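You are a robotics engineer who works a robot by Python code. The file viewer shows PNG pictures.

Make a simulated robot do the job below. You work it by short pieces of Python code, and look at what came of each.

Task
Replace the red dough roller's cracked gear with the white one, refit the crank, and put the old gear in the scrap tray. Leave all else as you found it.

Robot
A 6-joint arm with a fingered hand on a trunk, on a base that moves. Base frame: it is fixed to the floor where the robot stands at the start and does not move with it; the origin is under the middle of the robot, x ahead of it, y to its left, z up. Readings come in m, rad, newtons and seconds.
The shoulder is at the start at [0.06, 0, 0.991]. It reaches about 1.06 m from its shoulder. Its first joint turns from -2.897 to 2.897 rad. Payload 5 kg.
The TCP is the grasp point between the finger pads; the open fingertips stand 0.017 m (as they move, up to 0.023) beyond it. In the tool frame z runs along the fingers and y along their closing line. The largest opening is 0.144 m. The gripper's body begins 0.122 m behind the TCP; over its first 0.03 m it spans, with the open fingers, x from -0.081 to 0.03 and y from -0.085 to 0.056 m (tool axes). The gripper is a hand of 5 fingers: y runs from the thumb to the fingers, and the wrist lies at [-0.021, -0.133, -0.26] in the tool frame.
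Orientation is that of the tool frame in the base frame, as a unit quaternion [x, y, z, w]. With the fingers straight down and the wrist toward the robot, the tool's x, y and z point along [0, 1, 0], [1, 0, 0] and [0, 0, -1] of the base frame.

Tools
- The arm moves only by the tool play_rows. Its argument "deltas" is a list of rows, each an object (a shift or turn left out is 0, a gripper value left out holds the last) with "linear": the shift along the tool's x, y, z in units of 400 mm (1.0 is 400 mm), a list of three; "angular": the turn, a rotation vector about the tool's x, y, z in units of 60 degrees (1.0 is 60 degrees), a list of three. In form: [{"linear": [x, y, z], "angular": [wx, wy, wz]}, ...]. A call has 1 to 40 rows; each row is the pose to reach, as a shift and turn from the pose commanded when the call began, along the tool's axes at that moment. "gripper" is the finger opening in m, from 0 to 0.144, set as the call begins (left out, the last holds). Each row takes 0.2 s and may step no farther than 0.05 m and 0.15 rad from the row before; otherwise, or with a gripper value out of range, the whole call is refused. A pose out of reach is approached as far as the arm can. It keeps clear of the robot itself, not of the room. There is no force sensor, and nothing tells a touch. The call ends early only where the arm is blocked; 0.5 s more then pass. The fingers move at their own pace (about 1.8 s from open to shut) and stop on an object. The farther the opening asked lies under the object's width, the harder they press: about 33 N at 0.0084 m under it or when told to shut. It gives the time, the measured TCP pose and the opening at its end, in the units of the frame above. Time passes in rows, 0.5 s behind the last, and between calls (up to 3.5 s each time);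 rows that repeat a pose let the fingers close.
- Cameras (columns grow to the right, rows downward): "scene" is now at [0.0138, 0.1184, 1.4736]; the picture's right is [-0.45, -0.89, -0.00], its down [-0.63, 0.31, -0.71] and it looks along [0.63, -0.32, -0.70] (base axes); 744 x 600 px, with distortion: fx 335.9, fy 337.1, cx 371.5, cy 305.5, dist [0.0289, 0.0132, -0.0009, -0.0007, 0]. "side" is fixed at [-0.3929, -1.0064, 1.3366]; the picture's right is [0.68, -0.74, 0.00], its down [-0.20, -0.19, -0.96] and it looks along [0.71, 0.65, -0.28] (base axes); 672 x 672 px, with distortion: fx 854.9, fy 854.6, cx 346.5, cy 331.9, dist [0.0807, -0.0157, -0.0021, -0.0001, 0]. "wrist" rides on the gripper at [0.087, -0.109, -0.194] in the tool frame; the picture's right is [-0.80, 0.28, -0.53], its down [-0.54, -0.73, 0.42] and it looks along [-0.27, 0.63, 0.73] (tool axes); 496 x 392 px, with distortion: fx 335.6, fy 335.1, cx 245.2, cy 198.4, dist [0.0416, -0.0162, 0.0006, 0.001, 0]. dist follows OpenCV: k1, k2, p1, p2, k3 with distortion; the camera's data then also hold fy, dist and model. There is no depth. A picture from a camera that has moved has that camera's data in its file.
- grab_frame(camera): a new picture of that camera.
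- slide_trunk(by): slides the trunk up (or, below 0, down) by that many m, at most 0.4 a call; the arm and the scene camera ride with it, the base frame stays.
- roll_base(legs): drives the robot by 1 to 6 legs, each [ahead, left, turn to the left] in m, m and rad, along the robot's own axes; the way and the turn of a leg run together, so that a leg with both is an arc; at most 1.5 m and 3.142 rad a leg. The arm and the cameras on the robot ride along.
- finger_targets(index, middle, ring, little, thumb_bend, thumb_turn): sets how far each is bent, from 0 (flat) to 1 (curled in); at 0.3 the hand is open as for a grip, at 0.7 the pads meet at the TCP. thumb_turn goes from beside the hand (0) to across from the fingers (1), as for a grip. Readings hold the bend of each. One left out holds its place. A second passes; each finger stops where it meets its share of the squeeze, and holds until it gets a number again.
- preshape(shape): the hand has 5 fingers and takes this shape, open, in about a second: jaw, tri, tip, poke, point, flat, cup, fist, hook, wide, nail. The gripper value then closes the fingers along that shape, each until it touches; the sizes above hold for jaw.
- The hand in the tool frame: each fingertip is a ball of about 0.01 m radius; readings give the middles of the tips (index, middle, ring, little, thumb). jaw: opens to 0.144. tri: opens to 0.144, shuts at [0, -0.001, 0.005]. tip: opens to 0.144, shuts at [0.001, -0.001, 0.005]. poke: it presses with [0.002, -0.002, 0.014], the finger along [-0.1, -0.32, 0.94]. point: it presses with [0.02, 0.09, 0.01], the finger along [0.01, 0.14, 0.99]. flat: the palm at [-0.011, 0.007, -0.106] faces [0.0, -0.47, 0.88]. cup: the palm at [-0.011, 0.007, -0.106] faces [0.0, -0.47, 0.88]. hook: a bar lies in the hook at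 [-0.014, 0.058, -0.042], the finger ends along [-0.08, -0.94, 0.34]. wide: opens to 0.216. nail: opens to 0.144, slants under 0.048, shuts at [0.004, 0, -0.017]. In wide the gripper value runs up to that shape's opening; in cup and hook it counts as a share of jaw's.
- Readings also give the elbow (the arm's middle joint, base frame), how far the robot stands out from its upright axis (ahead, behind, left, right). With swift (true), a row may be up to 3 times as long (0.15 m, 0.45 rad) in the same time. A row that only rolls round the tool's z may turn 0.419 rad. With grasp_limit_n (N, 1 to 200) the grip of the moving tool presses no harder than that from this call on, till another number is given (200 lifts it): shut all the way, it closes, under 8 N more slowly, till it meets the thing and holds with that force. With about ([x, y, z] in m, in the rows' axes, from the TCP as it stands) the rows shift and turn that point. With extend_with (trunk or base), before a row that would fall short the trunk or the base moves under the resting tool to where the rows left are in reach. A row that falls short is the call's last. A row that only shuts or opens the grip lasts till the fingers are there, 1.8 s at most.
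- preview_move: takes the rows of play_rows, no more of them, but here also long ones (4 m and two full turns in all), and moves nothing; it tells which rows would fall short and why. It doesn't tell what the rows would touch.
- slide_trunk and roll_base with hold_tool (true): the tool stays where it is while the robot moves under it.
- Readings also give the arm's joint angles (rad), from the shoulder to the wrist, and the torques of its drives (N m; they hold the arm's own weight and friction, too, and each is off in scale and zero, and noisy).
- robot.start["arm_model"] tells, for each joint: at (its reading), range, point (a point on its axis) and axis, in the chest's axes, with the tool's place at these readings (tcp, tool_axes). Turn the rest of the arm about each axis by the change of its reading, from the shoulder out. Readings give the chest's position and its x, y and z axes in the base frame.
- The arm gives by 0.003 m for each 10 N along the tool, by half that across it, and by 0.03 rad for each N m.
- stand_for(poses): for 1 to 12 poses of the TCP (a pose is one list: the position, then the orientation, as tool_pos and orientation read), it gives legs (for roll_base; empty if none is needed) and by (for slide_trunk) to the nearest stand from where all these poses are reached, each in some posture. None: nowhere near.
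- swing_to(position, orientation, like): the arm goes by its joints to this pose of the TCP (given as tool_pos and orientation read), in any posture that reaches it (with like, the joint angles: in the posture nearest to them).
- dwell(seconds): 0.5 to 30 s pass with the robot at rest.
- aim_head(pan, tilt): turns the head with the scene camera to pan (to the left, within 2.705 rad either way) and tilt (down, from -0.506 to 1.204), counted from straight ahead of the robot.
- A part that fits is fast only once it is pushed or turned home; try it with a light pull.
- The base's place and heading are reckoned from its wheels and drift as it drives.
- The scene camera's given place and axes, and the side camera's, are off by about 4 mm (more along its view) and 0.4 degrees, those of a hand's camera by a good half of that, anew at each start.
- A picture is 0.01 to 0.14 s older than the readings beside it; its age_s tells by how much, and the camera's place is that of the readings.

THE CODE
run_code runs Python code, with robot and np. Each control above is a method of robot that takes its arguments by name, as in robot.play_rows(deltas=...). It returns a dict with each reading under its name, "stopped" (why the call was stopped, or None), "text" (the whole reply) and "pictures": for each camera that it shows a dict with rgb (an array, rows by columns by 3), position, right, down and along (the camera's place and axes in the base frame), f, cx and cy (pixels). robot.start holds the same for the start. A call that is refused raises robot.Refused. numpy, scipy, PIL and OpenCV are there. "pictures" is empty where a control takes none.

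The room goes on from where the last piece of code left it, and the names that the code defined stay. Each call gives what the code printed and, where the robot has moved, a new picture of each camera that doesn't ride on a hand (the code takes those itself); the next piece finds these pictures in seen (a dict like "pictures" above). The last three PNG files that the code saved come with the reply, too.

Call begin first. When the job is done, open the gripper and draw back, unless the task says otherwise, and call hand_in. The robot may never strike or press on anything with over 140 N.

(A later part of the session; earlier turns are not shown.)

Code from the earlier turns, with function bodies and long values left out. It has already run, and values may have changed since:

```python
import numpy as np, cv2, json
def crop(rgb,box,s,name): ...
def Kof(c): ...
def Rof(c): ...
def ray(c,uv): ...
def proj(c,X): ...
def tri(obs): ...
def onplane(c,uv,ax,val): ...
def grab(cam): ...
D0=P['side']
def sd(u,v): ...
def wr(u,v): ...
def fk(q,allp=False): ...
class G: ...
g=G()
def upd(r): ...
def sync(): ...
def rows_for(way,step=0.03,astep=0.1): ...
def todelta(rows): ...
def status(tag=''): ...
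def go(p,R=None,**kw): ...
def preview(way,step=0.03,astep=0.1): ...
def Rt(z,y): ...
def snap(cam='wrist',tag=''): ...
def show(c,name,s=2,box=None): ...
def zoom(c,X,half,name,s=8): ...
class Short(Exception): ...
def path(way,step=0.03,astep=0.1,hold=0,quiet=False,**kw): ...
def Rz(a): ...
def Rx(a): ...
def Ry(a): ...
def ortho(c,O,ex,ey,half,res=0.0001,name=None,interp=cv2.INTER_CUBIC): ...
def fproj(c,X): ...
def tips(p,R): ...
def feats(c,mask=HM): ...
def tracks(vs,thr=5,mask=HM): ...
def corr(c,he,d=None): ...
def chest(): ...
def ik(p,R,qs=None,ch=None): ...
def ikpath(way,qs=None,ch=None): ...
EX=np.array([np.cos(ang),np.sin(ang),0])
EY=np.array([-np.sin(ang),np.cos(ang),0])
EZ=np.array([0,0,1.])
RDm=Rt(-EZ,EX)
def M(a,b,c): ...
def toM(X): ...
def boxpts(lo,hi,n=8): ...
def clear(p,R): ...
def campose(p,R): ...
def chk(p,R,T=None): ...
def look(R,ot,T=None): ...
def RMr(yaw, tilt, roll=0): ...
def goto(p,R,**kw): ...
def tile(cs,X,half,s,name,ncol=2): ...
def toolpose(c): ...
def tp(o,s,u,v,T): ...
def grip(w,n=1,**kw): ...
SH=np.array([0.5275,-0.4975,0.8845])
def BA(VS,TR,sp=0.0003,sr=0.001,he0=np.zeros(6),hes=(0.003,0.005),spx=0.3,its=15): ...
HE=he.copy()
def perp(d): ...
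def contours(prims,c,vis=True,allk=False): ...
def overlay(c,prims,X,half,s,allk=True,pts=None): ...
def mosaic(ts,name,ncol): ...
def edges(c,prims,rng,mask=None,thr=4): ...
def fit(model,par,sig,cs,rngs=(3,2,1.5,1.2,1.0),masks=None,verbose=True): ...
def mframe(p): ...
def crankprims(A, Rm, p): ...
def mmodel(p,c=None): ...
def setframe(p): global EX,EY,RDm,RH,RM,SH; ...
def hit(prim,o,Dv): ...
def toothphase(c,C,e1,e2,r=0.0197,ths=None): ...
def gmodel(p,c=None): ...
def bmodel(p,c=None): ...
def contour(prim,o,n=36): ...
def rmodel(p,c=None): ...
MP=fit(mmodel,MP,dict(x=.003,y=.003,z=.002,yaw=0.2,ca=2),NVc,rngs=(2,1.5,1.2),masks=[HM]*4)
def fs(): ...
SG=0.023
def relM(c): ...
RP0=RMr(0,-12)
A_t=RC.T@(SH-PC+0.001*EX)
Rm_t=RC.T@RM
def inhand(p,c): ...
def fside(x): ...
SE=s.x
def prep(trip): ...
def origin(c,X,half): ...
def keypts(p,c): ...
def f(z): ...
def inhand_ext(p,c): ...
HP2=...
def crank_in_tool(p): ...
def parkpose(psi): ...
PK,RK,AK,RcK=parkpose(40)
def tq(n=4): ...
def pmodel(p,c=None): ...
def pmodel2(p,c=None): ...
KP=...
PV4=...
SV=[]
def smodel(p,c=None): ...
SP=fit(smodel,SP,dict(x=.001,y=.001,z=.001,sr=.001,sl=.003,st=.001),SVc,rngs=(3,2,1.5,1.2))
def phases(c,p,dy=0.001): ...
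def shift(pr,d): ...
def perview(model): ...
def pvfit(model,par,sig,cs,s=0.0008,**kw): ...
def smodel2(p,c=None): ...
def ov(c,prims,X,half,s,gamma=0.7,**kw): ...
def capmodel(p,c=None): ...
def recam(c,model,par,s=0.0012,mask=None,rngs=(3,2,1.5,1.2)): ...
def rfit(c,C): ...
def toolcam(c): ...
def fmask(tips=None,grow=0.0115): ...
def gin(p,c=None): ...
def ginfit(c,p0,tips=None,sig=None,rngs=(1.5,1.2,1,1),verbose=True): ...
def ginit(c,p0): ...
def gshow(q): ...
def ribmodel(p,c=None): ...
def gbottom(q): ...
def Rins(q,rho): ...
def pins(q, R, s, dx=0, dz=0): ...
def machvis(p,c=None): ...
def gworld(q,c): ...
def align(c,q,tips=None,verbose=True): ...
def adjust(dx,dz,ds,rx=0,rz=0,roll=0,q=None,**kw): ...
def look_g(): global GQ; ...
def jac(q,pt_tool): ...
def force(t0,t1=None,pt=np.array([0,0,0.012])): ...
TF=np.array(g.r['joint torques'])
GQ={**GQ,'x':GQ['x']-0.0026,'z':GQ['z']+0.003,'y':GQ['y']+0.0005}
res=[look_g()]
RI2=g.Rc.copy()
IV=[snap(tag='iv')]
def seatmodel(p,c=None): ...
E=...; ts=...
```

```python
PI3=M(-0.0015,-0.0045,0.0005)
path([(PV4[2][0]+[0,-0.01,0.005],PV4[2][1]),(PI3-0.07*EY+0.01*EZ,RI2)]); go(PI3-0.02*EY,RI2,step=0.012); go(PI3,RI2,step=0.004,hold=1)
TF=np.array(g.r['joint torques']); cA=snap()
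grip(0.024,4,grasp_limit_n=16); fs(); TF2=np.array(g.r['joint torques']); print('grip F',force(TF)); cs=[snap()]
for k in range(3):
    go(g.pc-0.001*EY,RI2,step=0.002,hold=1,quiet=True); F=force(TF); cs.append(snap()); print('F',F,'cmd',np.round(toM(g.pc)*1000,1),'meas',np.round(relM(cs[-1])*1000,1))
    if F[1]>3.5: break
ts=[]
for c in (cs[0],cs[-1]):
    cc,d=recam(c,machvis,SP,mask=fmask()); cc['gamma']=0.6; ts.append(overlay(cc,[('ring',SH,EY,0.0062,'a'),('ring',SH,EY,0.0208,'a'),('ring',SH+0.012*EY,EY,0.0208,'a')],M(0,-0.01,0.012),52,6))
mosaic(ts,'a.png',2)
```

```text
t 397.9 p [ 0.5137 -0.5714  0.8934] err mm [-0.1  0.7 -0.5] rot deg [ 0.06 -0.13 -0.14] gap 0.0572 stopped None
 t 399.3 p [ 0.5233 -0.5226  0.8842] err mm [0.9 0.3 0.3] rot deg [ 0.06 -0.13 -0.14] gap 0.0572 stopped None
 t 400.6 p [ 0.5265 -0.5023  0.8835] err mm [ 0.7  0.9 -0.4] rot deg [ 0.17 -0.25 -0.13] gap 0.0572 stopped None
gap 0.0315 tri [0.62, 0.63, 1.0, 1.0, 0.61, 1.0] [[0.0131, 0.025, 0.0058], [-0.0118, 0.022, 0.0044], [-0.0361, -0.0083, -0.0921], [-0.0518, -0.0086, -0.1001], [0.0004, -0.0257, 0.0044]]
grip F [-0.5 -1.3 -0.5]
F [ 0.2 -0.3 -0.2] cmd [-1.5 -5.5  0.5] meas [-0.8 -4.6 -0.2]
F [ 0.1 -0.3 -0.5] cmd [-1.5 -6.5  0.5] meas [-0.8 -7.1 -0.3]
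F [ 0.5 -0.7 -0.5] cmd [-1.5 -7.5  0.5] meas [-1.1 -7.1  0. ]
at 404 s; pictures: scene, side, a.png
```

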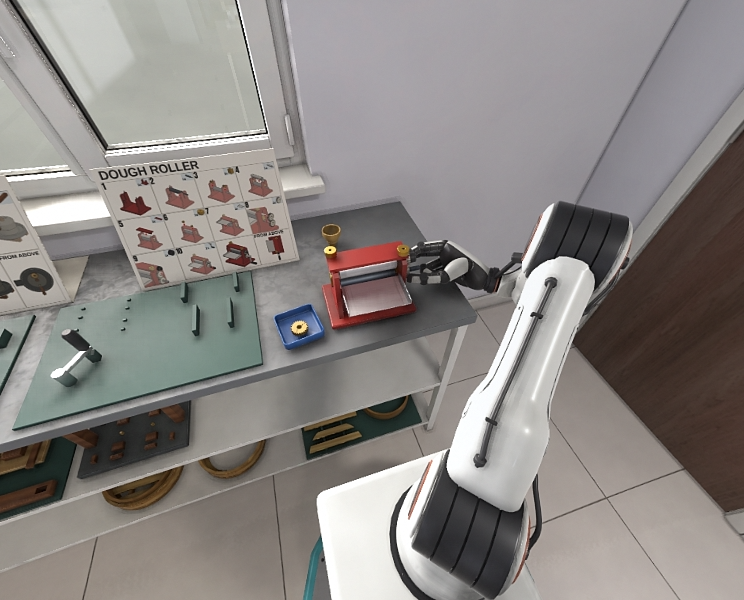

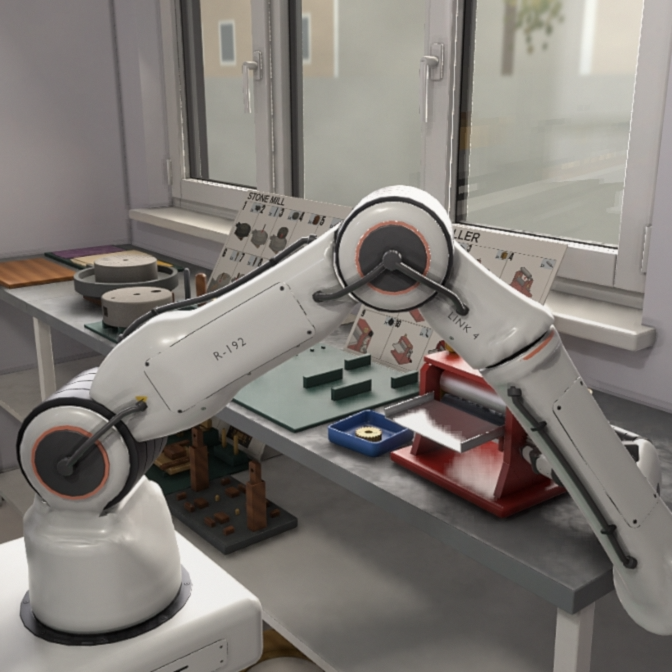

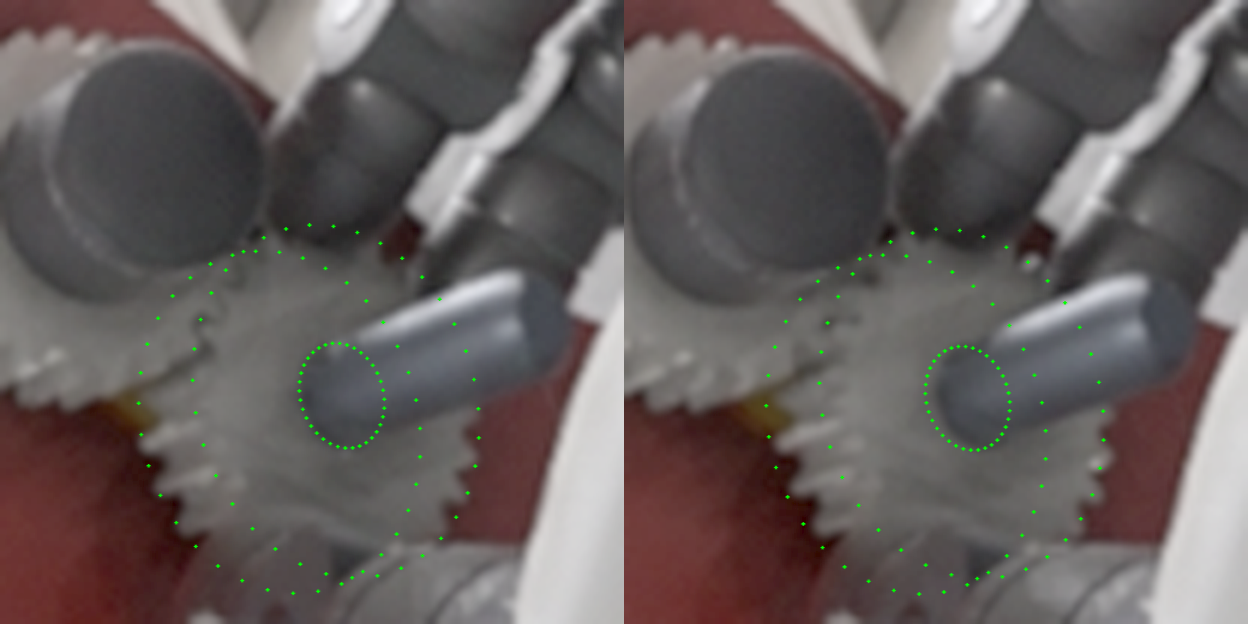

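```python
def mshift(box=(392,440,505,520)):
    c=robot.grab_frame(camera='side')['pictures']['side'];x0,y0,x1,y1=box
    f=lambda im:(im[y0:y1,x0:x1,0].astype(np.float32)-im[y0:y1,x0:x1,1].astype(np.float32))
    a,b=f(D0['rgb']),f(c['rgb']);W=np.eye(2,3,dtype=np.float32)
    _,W=cv2.findTransformECC(a,b,W,cv2.MOTION_TRANSLATION,(3,50,1e-5),None,3);return np.round(W[:,2]*1.3,2)
print(mshift())
cs=[]
for k in range(9):
    go(g.pc+0.002*EY,RI2,step=0.002,hold=1,quiet=True); F=force(TF); cs.append(snap()); ms=mshift(); print('F',F,'cmd',np.round(toM(g.pc)*1000,1),'meas',np.round(relM(cs[-1])*1000,1),'mach',ms)
    if F[1]<-18.5 or np.abs(ms).max()>1.2: break
fs()
ts=[]
for c in (cs[1],cs[-1]):
    cc,d=recam(c,machvis,SP,mask=fmask()); cc['gamma']=0.6; ts.append(overlay(cc,[('ring',SH,EY,0.0062,'a'),('ring',SH,EY,0.0208,'a'),('ring',SH+0.012*EY,EY,0.0208,'a')],M(0,-0.01,0.012),52,6))
mosaic(ts,'a.png',2)
```

```text
[-0.21  0.14]
F [-0.9 -2.4  0. ] cmd [-1.5 -5.5  0.5] meas [-1.7 -5.7  0.4] mach [-0.18  0.12]
F [ 1.2 -1.2 -0.5] cmd [-1.5 -3.5  0.5] meas [-2.5 -4.5 -0.1] mach [-0.14  0.15]
F [ 0.4 -5.2 -1. ] cmd [-1.5 -1.5  0.5] meas [-2.4 -4.3 -0. ] mach [-0.15  0.14]
F [-0.5 -9.1 -0.7] cmd [-1.5  0.5  0.5] meas [-2.1 -2.9 -0.4] mach [-0.19  0.15]
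F [  1.  -11.5  -1.2] cmd [-1.5  2.5  0.5] meas [-1.8 -3.1  0.2] mach [-0.2   0.14]
F [ -1.  -14.6  -1.3] cmd [-1.5  4.5  0.5] meas [-1.9 -2.2  0.7] mach [-0.18  0.09]
F [ -1.1 -20.   -2.6] cmd [-1.5  6.5  0.5] meas [-1.5 -1.4  0.4] mach [-0.1  0.1]
gap 0.0314 tri [0.63, 0.64, 1.0, 1.0, 0.61, 1.0] [[0.0131, 0.024, 0.0045], [-0.013, 0.0227, 0.0045], [-0.0347, -0.0064, -0.0923], [-0.0525, -0.0068, -0.0996], [0.0005, -0.026, 0.0039]]
at 408 s; pictures: scene, side, a.png
```

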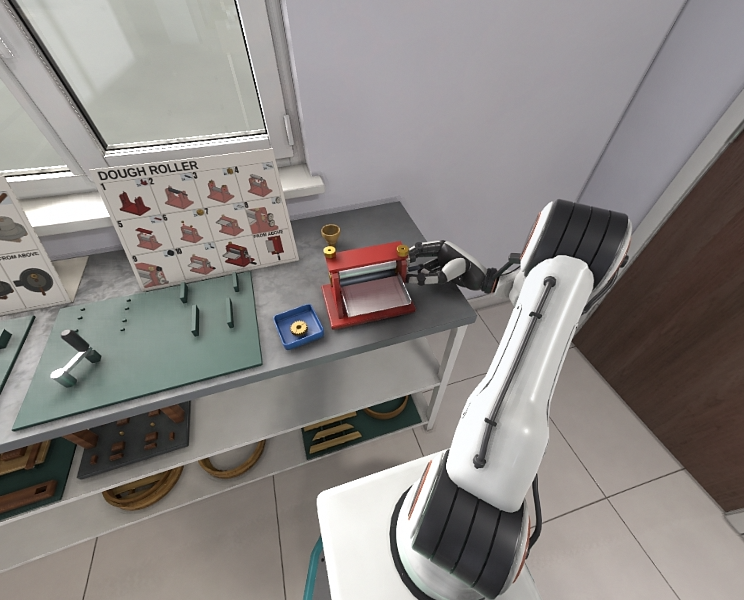

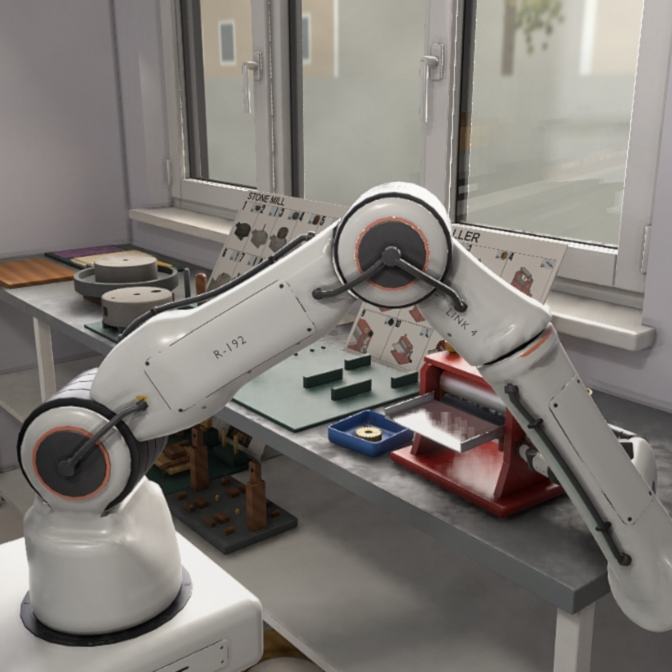

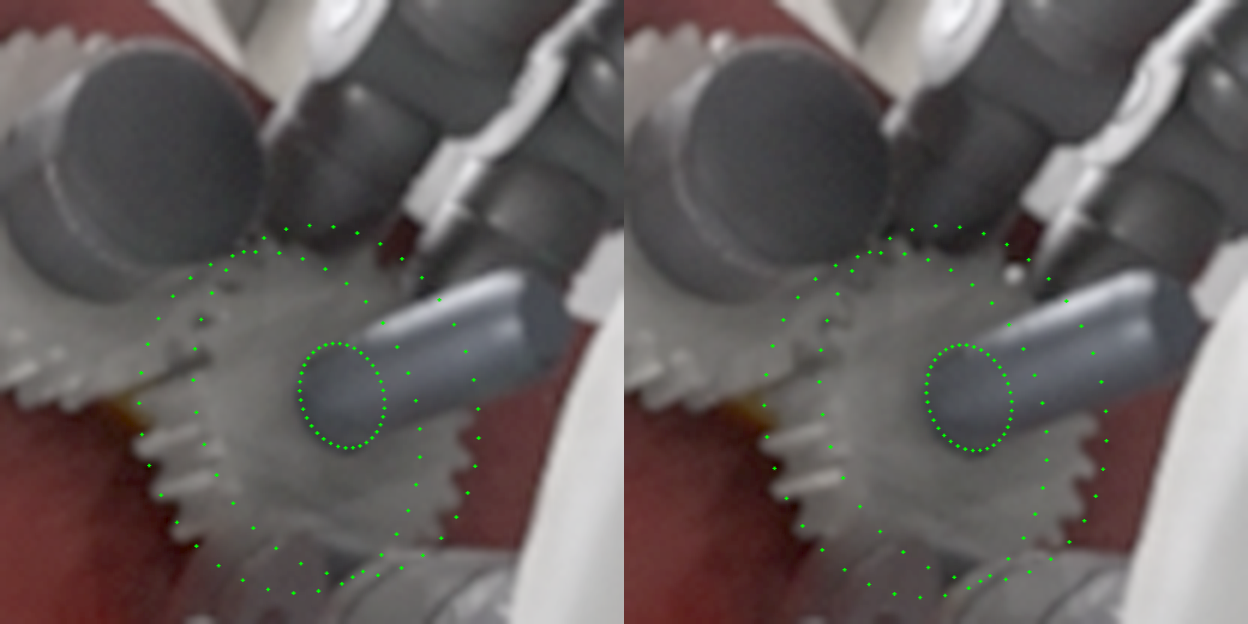

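```python
cs=[]
for d in (0.006,0.002,0.0015,0.0015,0.0015,0.001):
    go(g.pc-d*EY,RI2,step=0.002,hold=1,quiet=True); F=force(TF); cs.append(snap()); print('F',F,'cmd',np.round(toM(g.pc)*1000,1),'meas',np.round(relM(cs[-1])*1000,1))
    if F[1]>3.2: break
ts=[]
for c in cs:
    cc,d=recam(c,machvis,SP,mask=fmask()); cc['gamma']=0.6; ts.append(overlay(cc,[('ring',SH,EY,0.0062,'a'),('ring',SH,EY,0.0208,'a'),('ring',SH+0.012*EY,EY,0.0208,'a')],M(0,-0.01,0.008),42,6))
mosaic(ts,'a.png',3)
```

```text
F [ 0.8 -9.6 -2.1] cmd [-1.5  0.5  0.5] meas [-1.6 -2.1  0.2]
F [ 1.9 -4.3 -3.2] cmd [-1.5 -1.5  0.5] meas [-2.8 -2.   0.4]
F [-0.3 -3.4 -1. ] cmd [-1.5 -3.   0.5] meas [-2.2 -2.6  0.8]
F [ 0.1 -0.3 -0.6] cmd [-1.5 -4.5  0.5] meas [-1.9 -4.  -0.3]
F [ 0.5 -0.7 -1. ] cmd [-1.5 -6.   0.5] meas [-1.9 -5.9 -0.4]
F [ 0.8  0.9 -2.9] cmd [-1.5 -7.   0.5] meas [-1.8 -8.4  1.2]
at 413 s; pictures: scene, side, a.png
```

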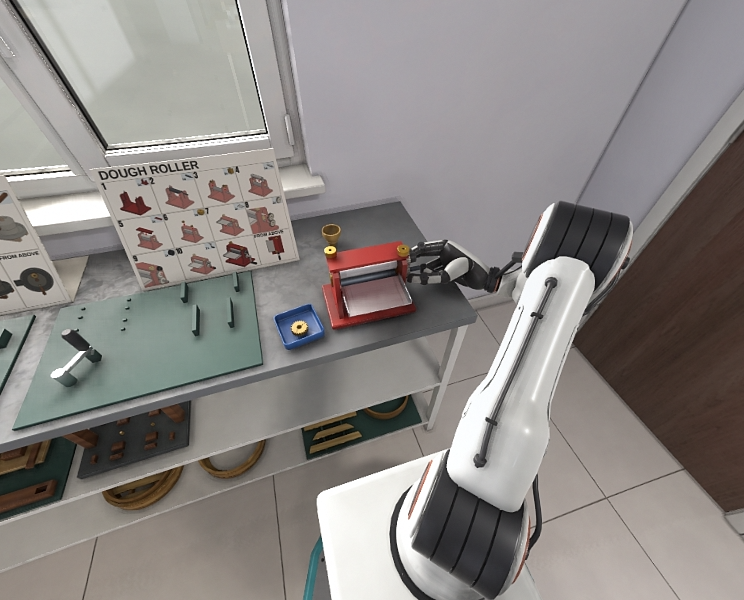

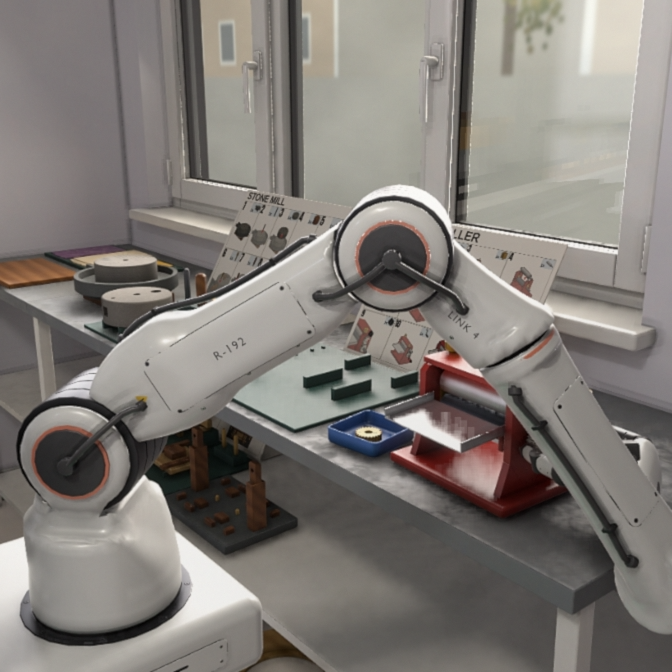

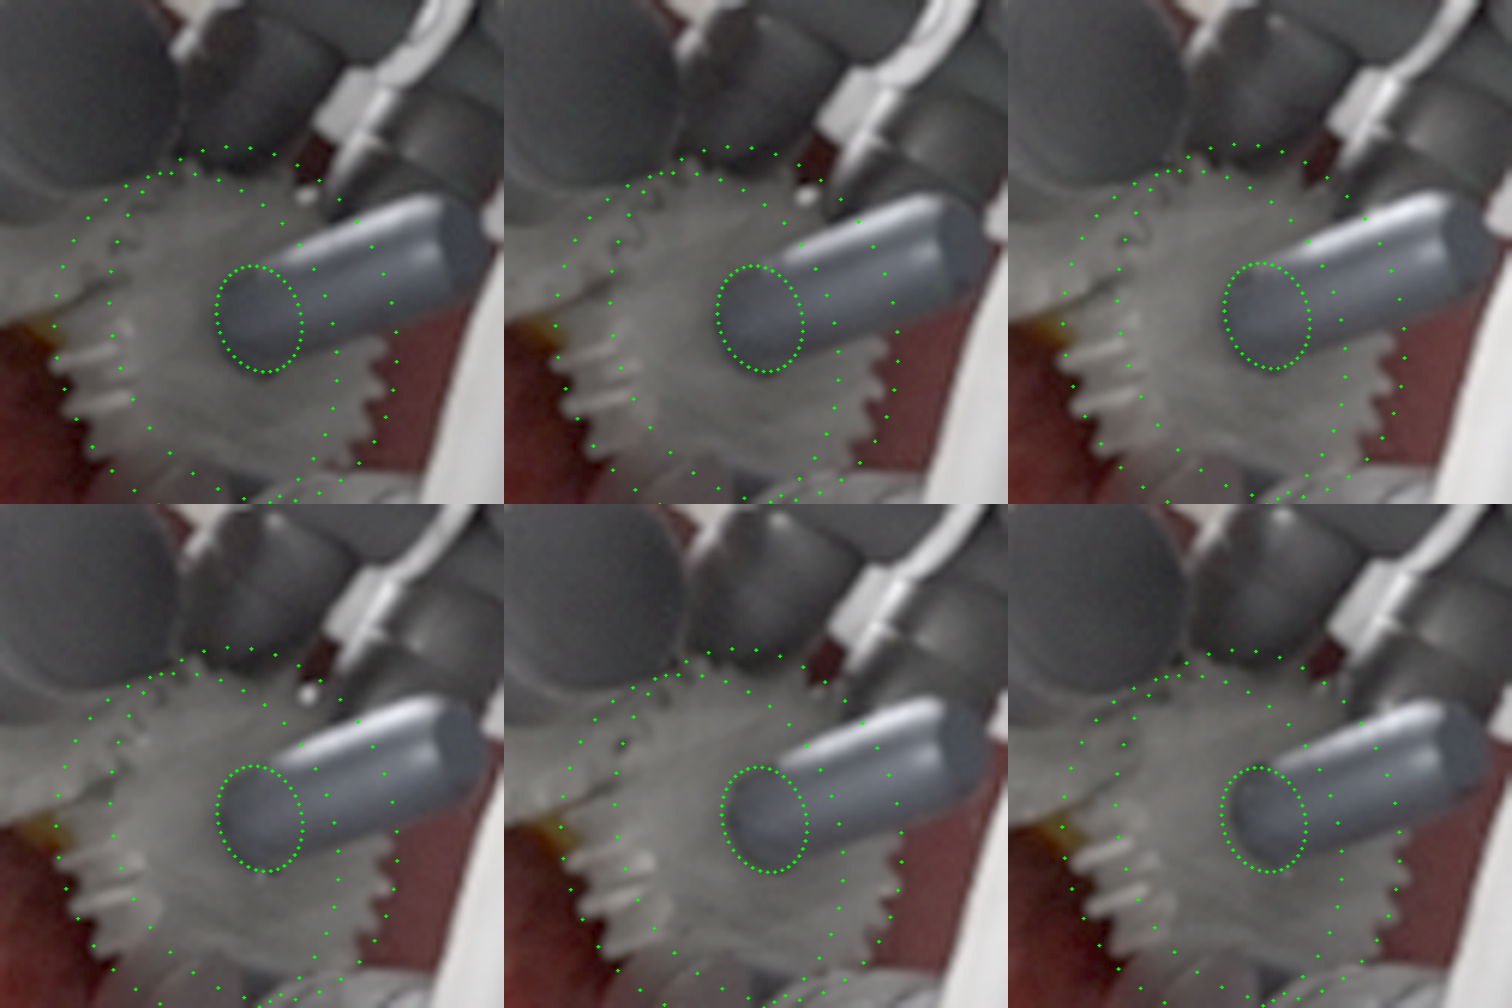

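```python
for d in (0.003,0.002,0.0015):
    go(g.pc+d*EY,RI2,step=0.002,hold=1,quiet=True); F=force(TF); print('F',F,'cmd',np.round(toM(g.pc)*1000,1))
    if F[1]<-4: break
go(g.pc-0.001*EY,RI2,step=0.002,quiet=True)
grip(0.056,3); fs()
go(g.pc-0.02*EY,g.Rc,step=0.005,hold=1); IV2=[snap(tag='iv2')]
go(g.pc-0.05*EY+0.01*EZ,g.Rc,step=0.012)
for p,R in [(M(0.0,-0.10,-0.004),RMr(14,80)),PV4[2],PV4[0]]:
    print(clear(p,R)['bench'])
    if clear(p,R)['bench']<0.003: p=p+EZ*0.012
    go(p,R,hold=1); IV2.append(snap(tag='iv2'))
ts=[]
for c in IV2:
    cc,d=recam(c,seatmodel,{**SP,'gs':0,'gx':0,'gz':0,'gtx':0,'gtz':0}); print(np.round(d*1000,1)); cc['gamma']=0.65
    ts.append(overlay(cc,None,M(0,-0.005,0.014),50,6))
mosaic(ts,'a.png',2)
```

```text
F [-2.  -1.9 -1.4] cmd [-1.5 -4.   0.5]
F [-0.8 -3.2 -1.6] cmd [-1.5 -2.   0.5]
F [-0.1 -6.4 -2.1] cmd [-1.5 -0.5  0.5]
gap 0.0567 tri [0.53, 0.54, 0.95, 0.96, 0.54, 1.0] [[0.0107, 0.04, 0.0066], [-0.0115, 0.038, 0.0055], [-0.0353, -0.0107, -0.0785], [-0.0511, -0.0116, -0.0876], [0.0003, -0.0387, 0.004]]
 t 419.5 p [ 0.5239 -0.5205  0.8845] err mm [ 1.  -0.6  0.6] rot deg [ 0.22 -0.19  0.16] gap 0.0566 stopped None
 t 421.0 p [ 0.5139 -0.5692  0.8943] err mm [-0.4 -0.   0.4] rot deg [ 0.22 -0.19  0.16] gap 0.0566 stopped None
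0.0
 t 422.1 p [ 0.5103 -0.5963  0.892 ] err mm [-0.6  1.2  0.6] rot deg [ 0.3  -0.    0.34] gap 0.0566 stopped None
0.046
 t 423.9 p [ 0.5117 -0.59    0.9207] err mm [-0.  -0.3  1.6] rot deg [-0.08  0.19  0.15] gap 0.0566 stopped None
0.094
 t 426.5 p [ 0.5092 -0.6079  0.9149] err mm [ 0.6 -0.4  1.1] rot deg [ 0.1   0.24 -0.07] gap 0.0566 stopped None
[ 1.3  1.3 -0.1]
[0.1 0.7 0.8]
[-0.4  1.5 -2. ]
[-0.9  0.9  2.1]
at 427 s; pictures: scene, side, a.png
```

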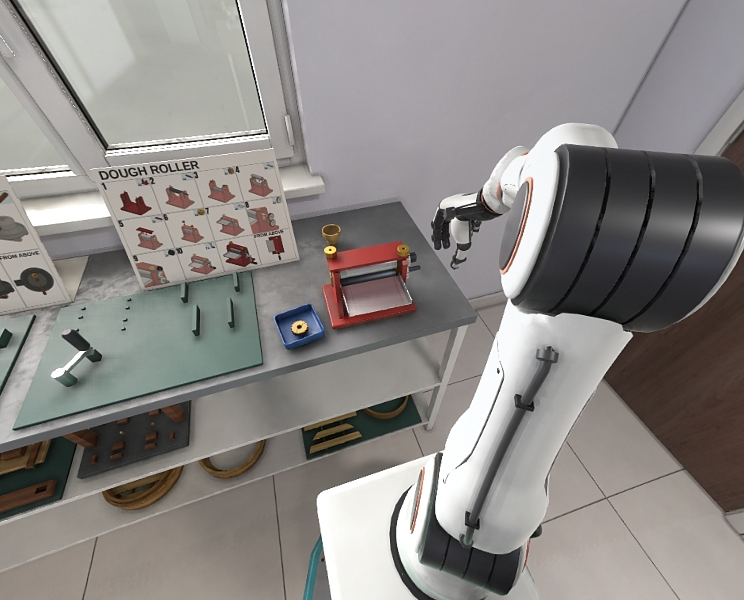

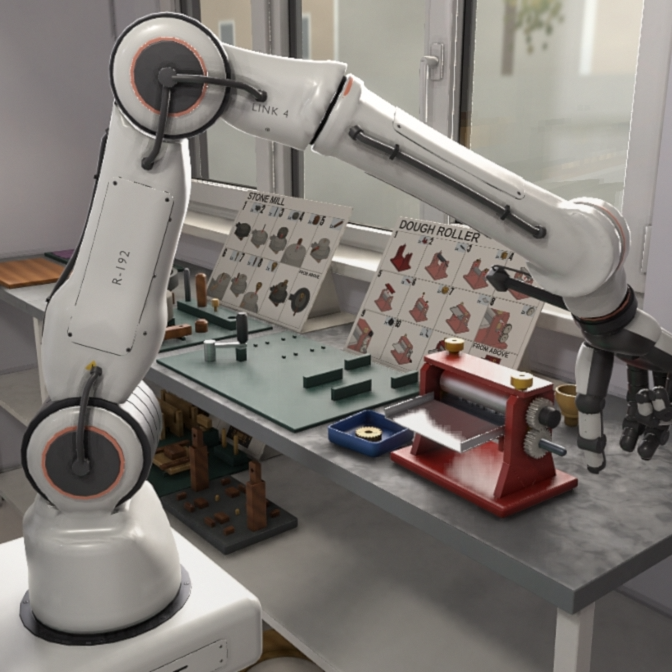

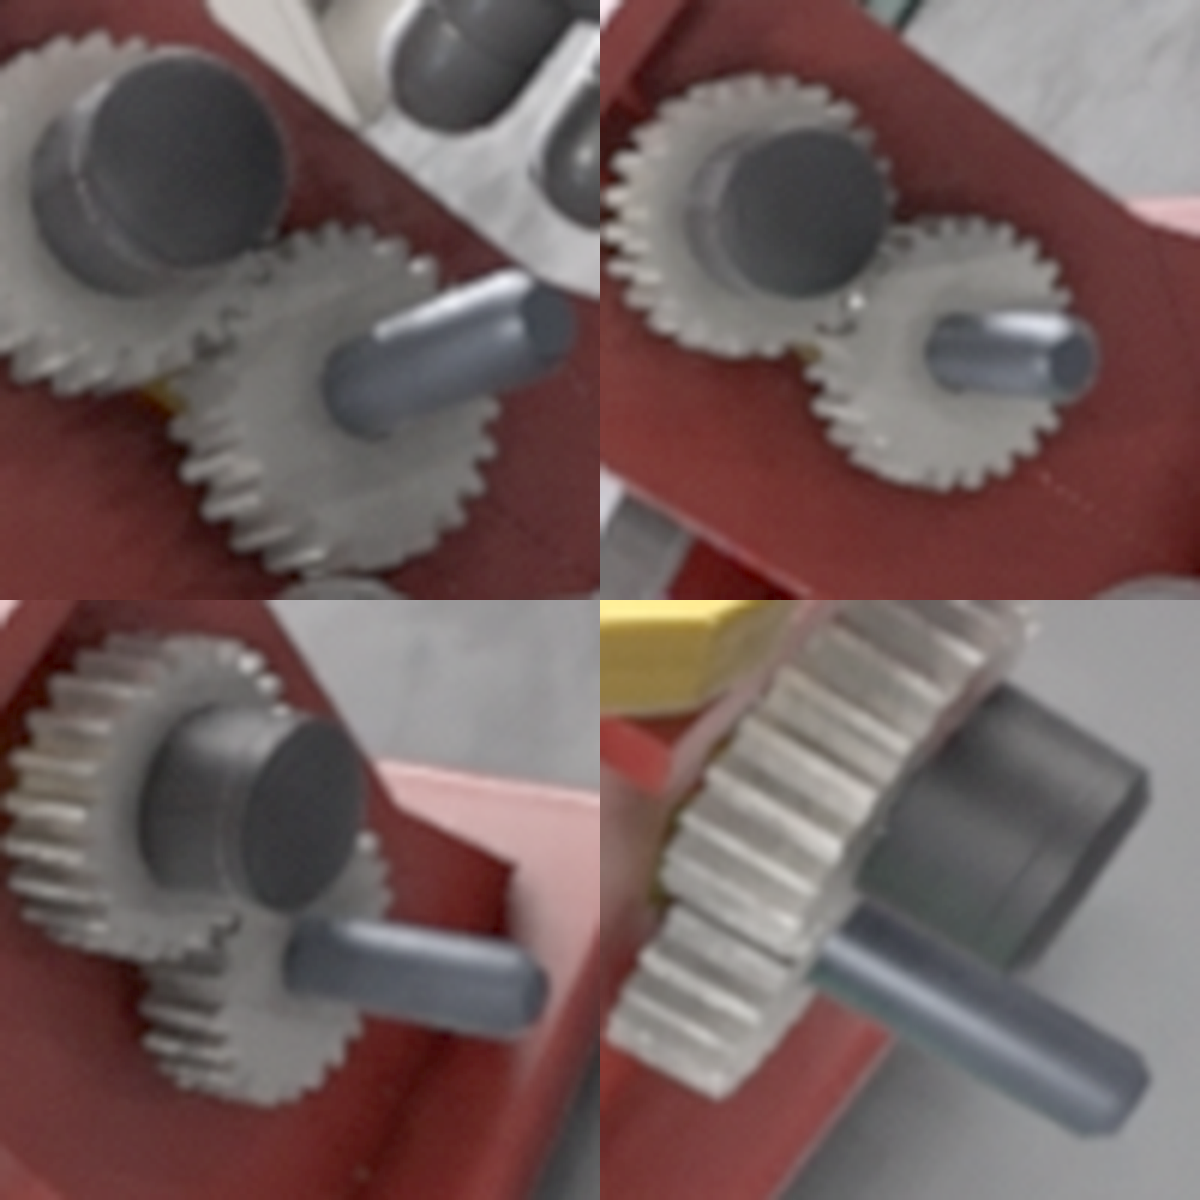

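```python
def twogear(p,c=None):
    A,Rm=mframe(p);ex,ey,ez=Rm.T;U=A+ez*p['cd']+ex*p['cx'];C=A+ey*p['gs']+ex*p['gx']+ez*p['gz']
    return [('cyl',A,A-ey*(p['sl']-0.003),p['sr'],'s'),('cyl',A-ey*(p['sl']-0.003),A-ey*p['sl'],p['st'],'b'),('cyl',U,U-ey*p['cl'],p['cr'],'abs'),
      ('gear',U+ey*0.0118,U,0.0182,'ab',0.0208,np.radians(p['phu']),ex),('gear',C+ey*0.0118,C,0.0182,'ab',0.0208,np.radians(p['phl']),ex)]
ts=[]
for c in IV2[:2]:
    cc,d=recam(c,seatmodel,{**SP,'gs':0,'gx':0,'gz':0,'gtx':0,'gtz':0});U=SH+EZ*SP['cd']
    pl=toothphase(cc,SH+EY*0.0005,EX,EZ,0.0195,np.radians(np.arange(-110,-50,15/16)) if c is IV2[1] and False else np.radians(np.arange(-10,50,15/16)));pu=toothphase(cc,U,EX,EZ,0.0195,np.radians(np.arange(0,75,15/16)))
    print(np.round(pl,1),np.round(pu,1))
    q=fit(twogear,{**SP,'gs':0.0005,'gx':0,'gz':0,'phl':pl[0],'phu':-3.3},dict(x=.0005,y=.0005,z=.0005,gs=.0007,gx=.0004,gz=.0004,phl=3,phu=2),[cc],rngs=(1.5,1.2,1,1))
    cc['gamma']=0.6;ts.append(overlay(cc,twogear(q),M(0,-0.002,0.016),46,7))
    im=ortho(cc,SH+EZ*0.0196+EY*0.0003,EX,EZ,0.0322,0.0001).astype(float);im=np.clip((im-35)*3.0,0,255).astype(np.uint8);ts.append(cv2.resize(im,(644,644)))
mosaic(ts,'a.png',2)
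```

```text
[-2.6  7.7] [-3.7  6.9]
{'x': (np.float64(0.5282), 0.0002), 'y': (np.float64(-0.499), 0.0002), 'z': (np.float64(0.8834), 0.0001), 'gs': (np.float64(0.0002), 0.0004), 'gx': (np.float64(-0.0009), 0.0002), 'gz': (np.float64(-0.0), 0.0002), 'phl': (np.float64(-3.7501), 0.1708), 'phu': (np.float64(-4.573), 0.1822)} n [385] med px 0.24
[-2.9  9.2] [-4.9  6.2]
{'x': (np.float64(0.5284), 0.0001), 'y': (np.float64(-0.4989), 0.0003), 'z': (np.float64(0.8832), 0.0001), 'gs': (np.float64(0.0006), 0.0005), 'gx': (np.float64(-0.0005), 0.0001), 'gz': (np.float64(0.0002), 0.0002), 'phl': (np.float64(-3.529), 0.1818), 'phu': (np.float64(-4.7121), 0.1995)} n [432] med px 0.25
at 427 s; pictures: a.png
```

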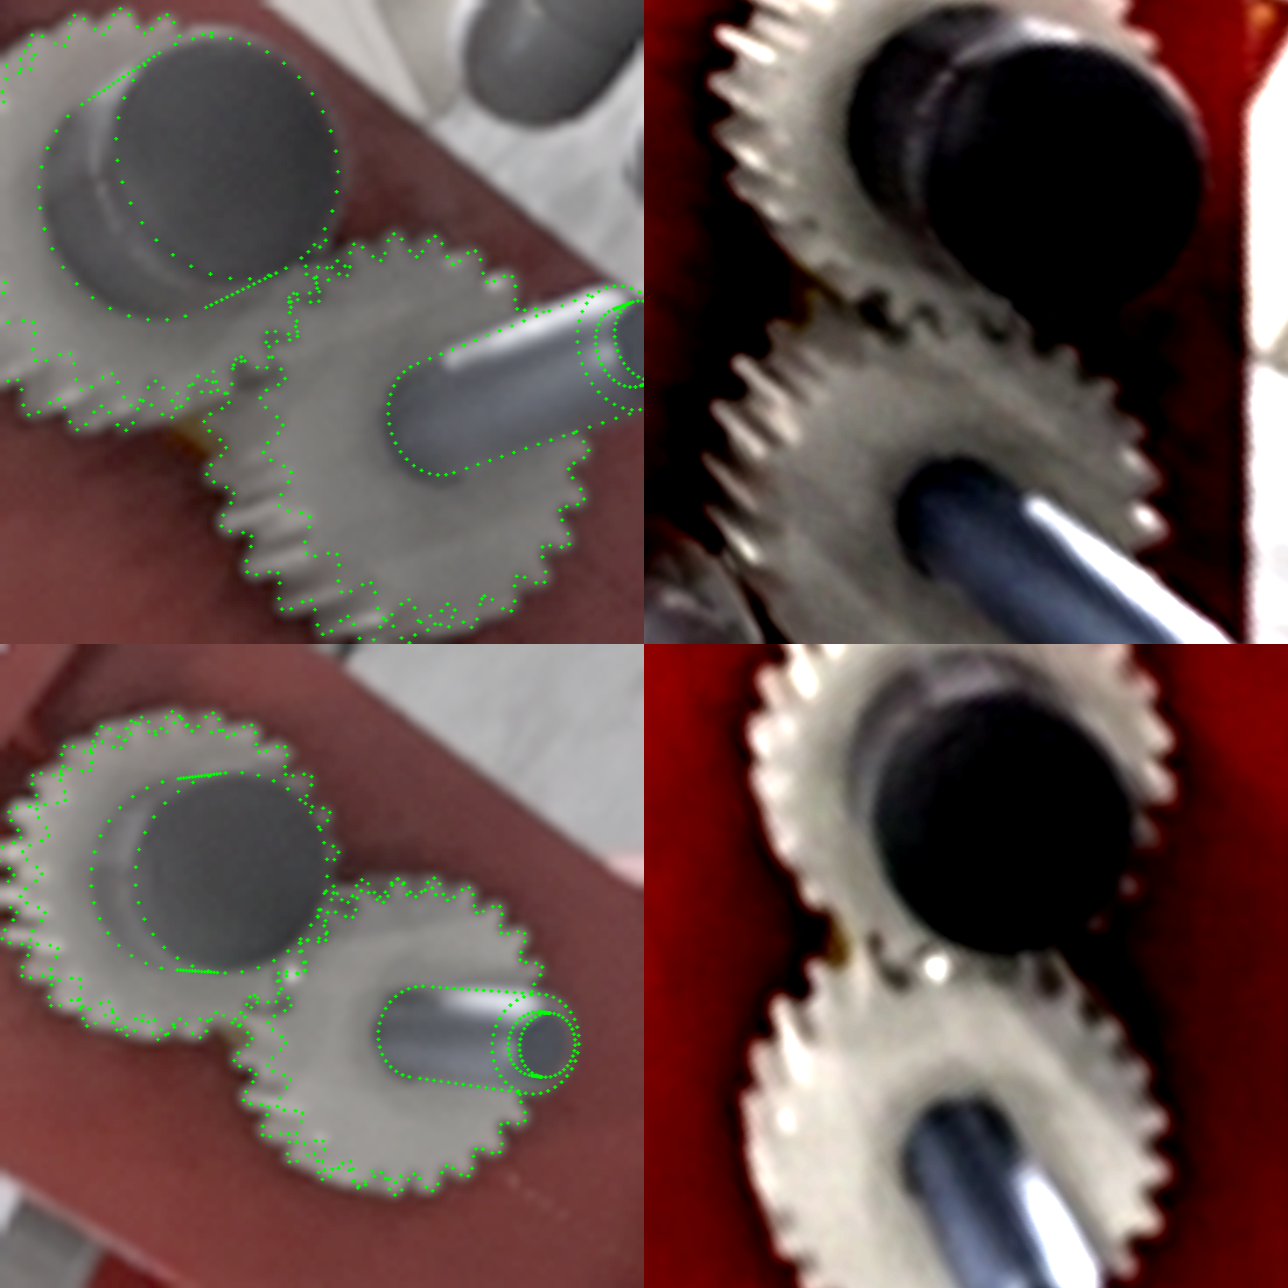

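```python
import inspect
print(A_t,Rm_t,SG,MP)
way=[(np.array([0.51,-0.608,1.10]),RDm),(np.array([0.55,-0.25,1.12]),Rz(15)@RP0),(np.array([0.56,0,1.06]),RK),(PK+np.array([0,0,0.10]),RK),(PK,RK)]
ikpath(way)
from PIL import Image
c=snap('scene');Image.fromarray(c['rgb']).save('s.png')
c=snap('side');Image.fromarray(c['rgb']).save('d.png')
```

```text
[0.0018 0.0025 0.0275] [[-0.      0.2079  0.9781]
 [ 1.     -0.      0.    ]
 [ 0.      0.9781 -0.2079]] 0.023 {'x': 0.5275401974949016, 'y': -0.49909942452081824, 'z': 0.8837945455617148, 'yaw': -9.912106853415803, 'pitch': 0.0, 'hl': 0.03905800739173978, 'hr': 0.010932272476646679, 'a0': 0.02662208380454824, 'at': 0.0068561047109545895, 'aw': 0.013766528673439207, 'R': 0.06507802854447535, 'he': 0.092, 'hdr': 0.010533311416781328, 'cd': 0.039555370380271404, 'cx': -0.00011611275139022531, 'cl': 0.016698468562100097, 'cr': 0.012121384170707851, 'gt': 0.012, 'gr': 0.021, 'ca': -0.6127819672958447}
[ 0.51  -0.608  1.1  ] q [ 0.59  0.08  0.    1.54  0.08  1.17 -1.01] e 0.0000  min|q6| 0.81 elbow [ 0.07 -0.33  1.34] wrist [ 0.37 -0.61  1.36]
[ 0.55 -0.25  1.12] q [-0.29 -0.15  0.    1.74 -0.54  1.08 -0.23] e 0.0000  min|q6| 1.03 elbow [ 0.01 -0.29  1.35] wrist [ 0.41 -0.23  1.38]
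[0.56 0.   1.06] q [-0.58  0.13  0.    1.56 -0.11  1.03 -0.89] e 0.0000  min|q6| 1.01 elbow [ 0.1  -0.25  1.34] wrist [ 0.47 -0.08  1.33]
[0.598 0.273 0.937] q [-0.93  0.77  0.    0.93 -0.35  1.   -0.44] e 0.0000  min|q6| 0.93 elbow [ 0.22 -0.09  1.22] wrist [0.51 0.2  1.21]
[0.598 0.273 0.837] q [-0.93  0.82  0.    1.09 -0.3   0.76 -0.34] e 0.0000  min|q6| 0.76 elbow [ 0.22 -0.08  1.2 ] wrist [0.51 0.2  1.11]
at 427 s; pictures: s.png, d.png
```

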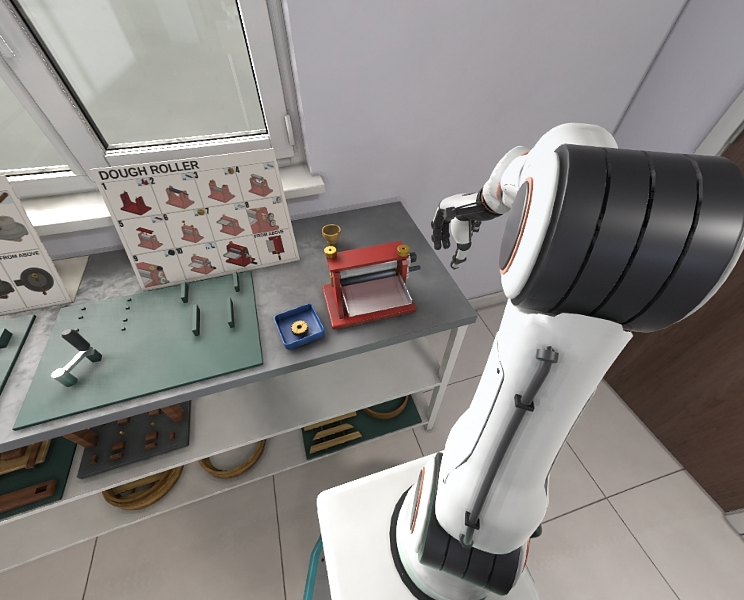

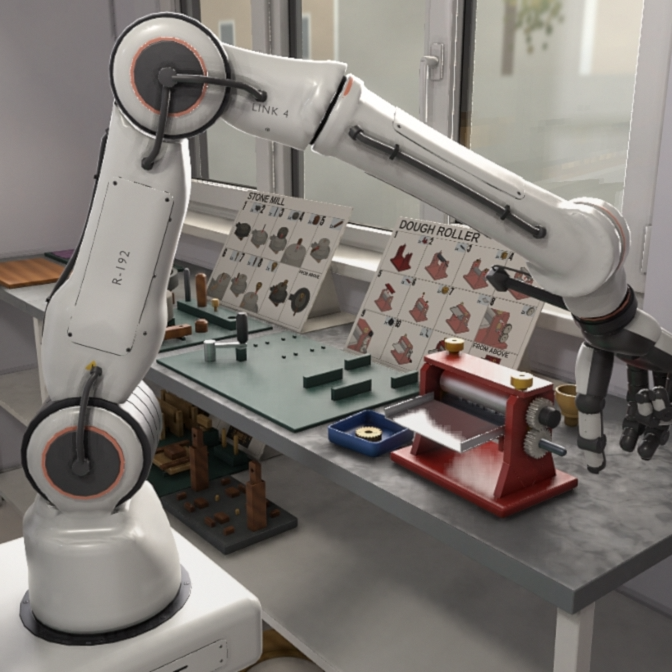

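```python
go(np.array([0.51,-0.608,1.10]),RDm)
upd(robot.preshape(shape='jaw'));grip(0.062,2,grasp_limit_n=40);fs()
path([(np.array([0.55,-0.25,1.12]),Rz(15)@RP0),(np.array([0.56,0,1.06]),RK),(PK+np.array([0,0,0.11]),RK)],hold=2)
upd(robot.aim_head(pan=0.55,tilt=0.8))
K0=snap('wrist');K0s=snap('scene');K0d=snap('side')
X=np.array([KP['x'],KP['y'],0.84])+Rz(KP['psi'])@np.array([0,-0.03,0])
sd=corr(K0d,SE);sd['gamma']=0.7
mosaic([ov(K0,pmodel(KP),X,100,4),overlay(sd,pmodel(KP),X,50,8)],'a.png',2)
Image.fromarray(K0['rgb']).resize((992,784),Image.LANCZOS).save('w.png')
```

```text
t 428.4 p [ 0.5106 -0.6078  1.1001] err mm [0.6 0.2 0.1] rot deg [ 0.1   0.24 -0.07] gap 0.0566 stopped None
gap 0.0622 jaw [0.53, 0.53, 0.53, 0.53, 0.52, 1.0] [[0.0083, 0.0413, 0.0063], [-0.0163, 0.0409, 0.0049], [-0.0393, 0.0424, 0.0001], [-0.061, 0.0444, -0.017], [0.0009, -0.0419, 0.0043]]
 t 439.2 p [0.5962 0.2726 0.9479] err mm [-1.8 -0.5  1. ] rot deg [-0.01 -0.19  0.07] gap 0.0624 stopped None
at 441 s; pictures: scene, side, a.png, w.png
```

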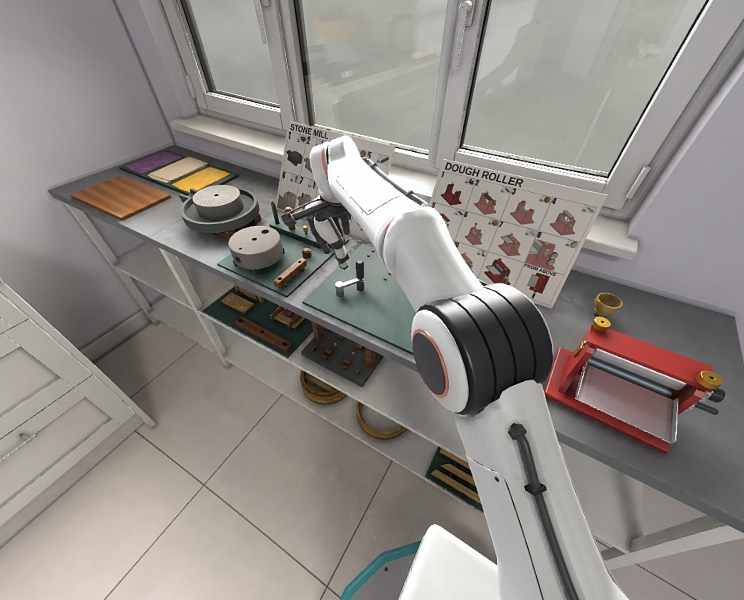

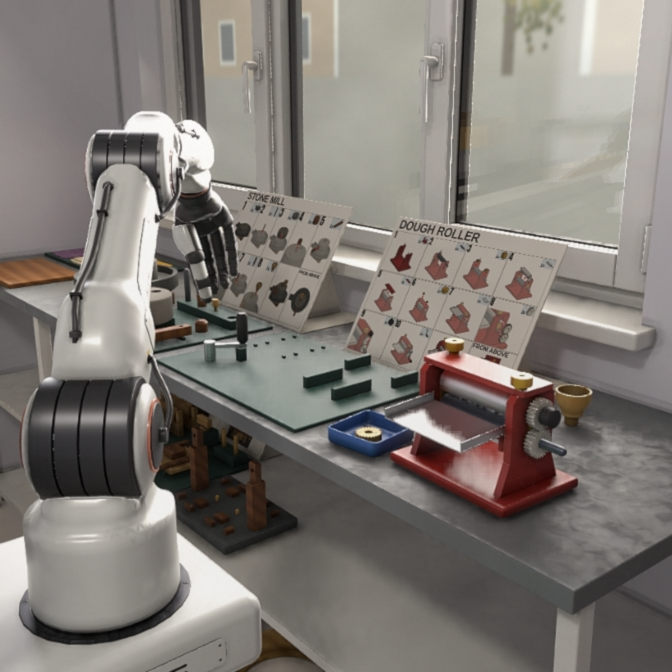

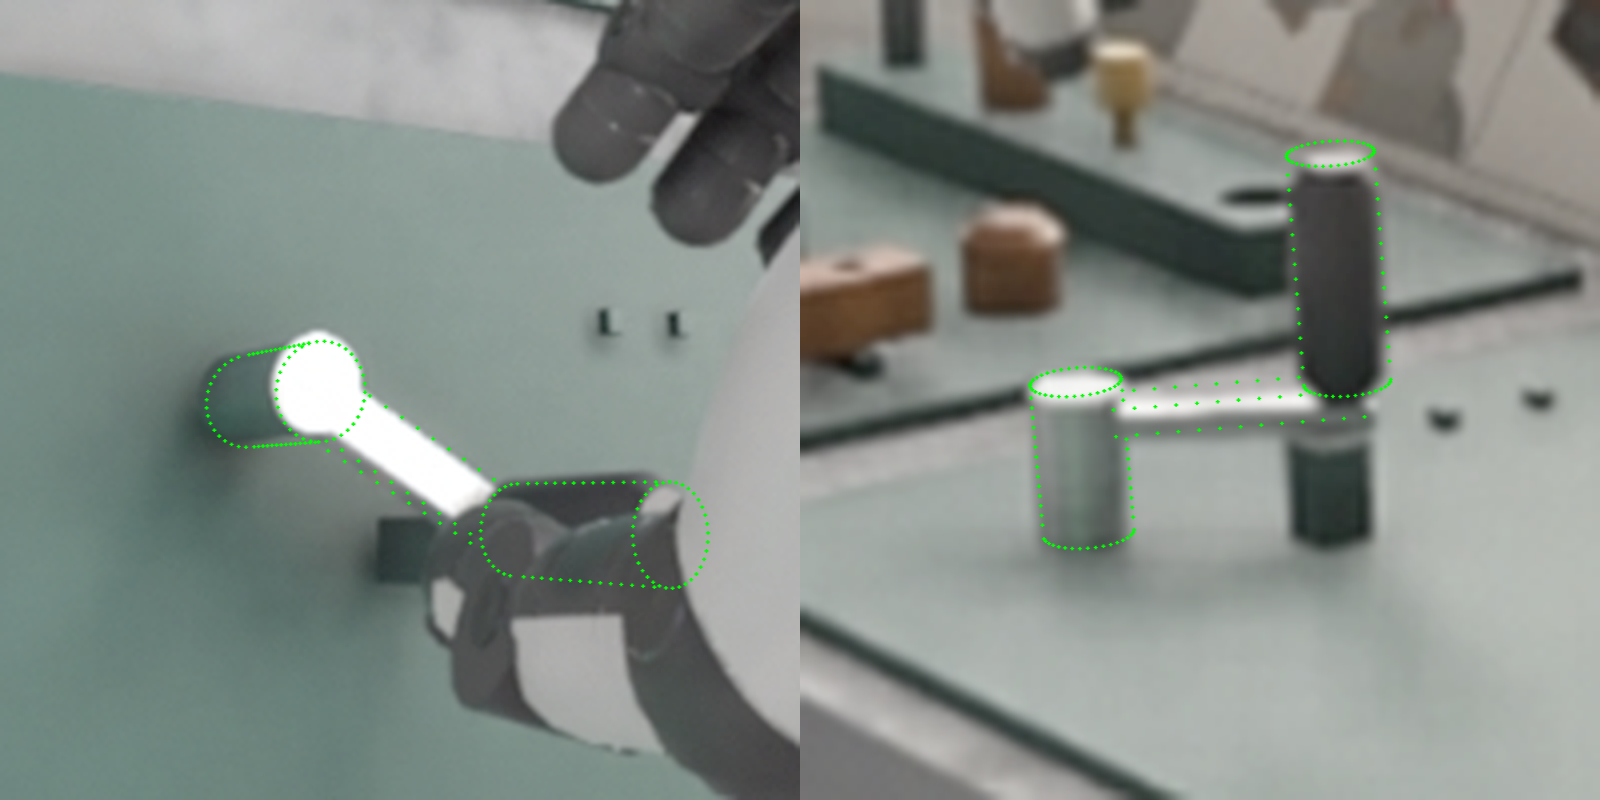

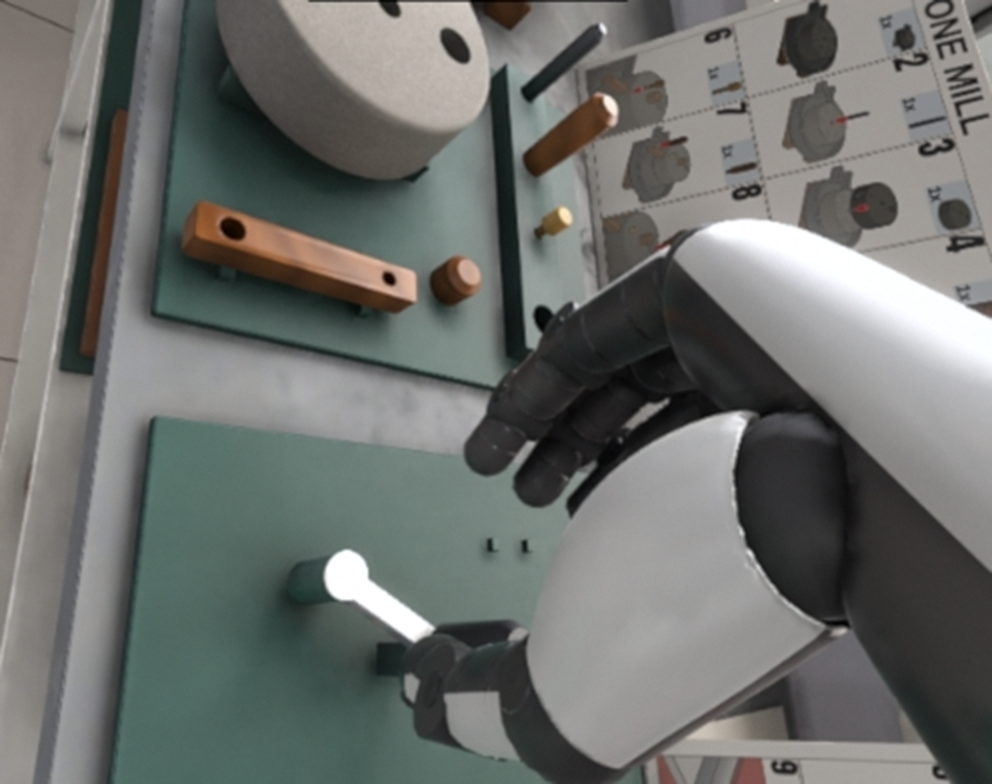

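```python
go(PK+np.array([0,0,0.045]),RK,step=0.015,hold=2)
K1=snap('wrist')
fm=fmask()
KP2=fit(pmodel,KP,{'x':0.003,'y':0.003,'z':0.002,'psi':3,'rx':1.5,'ry':1.5},[corr(K0,HE),corr(K1,HE),corr(K0d,SE)],masks=[fm,fm,None])
mosaic([ov(K0,pmodel(KP2),X,100,4),ov(K1,pmodel(KP2),X,100,4)],'a.png',2)
A=np.array([KP2['x'],KP2['y'],KP2['z']])
print('hub open end in tool at PK',RK.T@(A-PK),'planned',A_t, 'held',crank_in_tool(HP2)[0])
```

```text
t 442.5 p [0.5966 0.2737 0.8844] err mm [-1.4  0.6  2.5] rot deg [-0.1  -0.18 -0.19] gap 0.0624 stopped None
{'x': (np.float64(0.5987), 0.0002), 'y': (np.float64(0.2715), 0.0001), 'z': (np.float64(0.8087), 0.0002), 'psi': (np.float64(51.9165), 0.1764), 'rx': (np.float64(-1.0193), 0.2128), 'ry': (np.float64(0.7811), 0.2517)} n [49, 57, 111] med px 0.25
hub open end in tool at PK [0.0034 0.0013 0.028 ] planned [0.0018 0.0025 0.0275] held [0.0014 0.0046 0.0282]
at 442 s; pictures: scene, side, a.png
```

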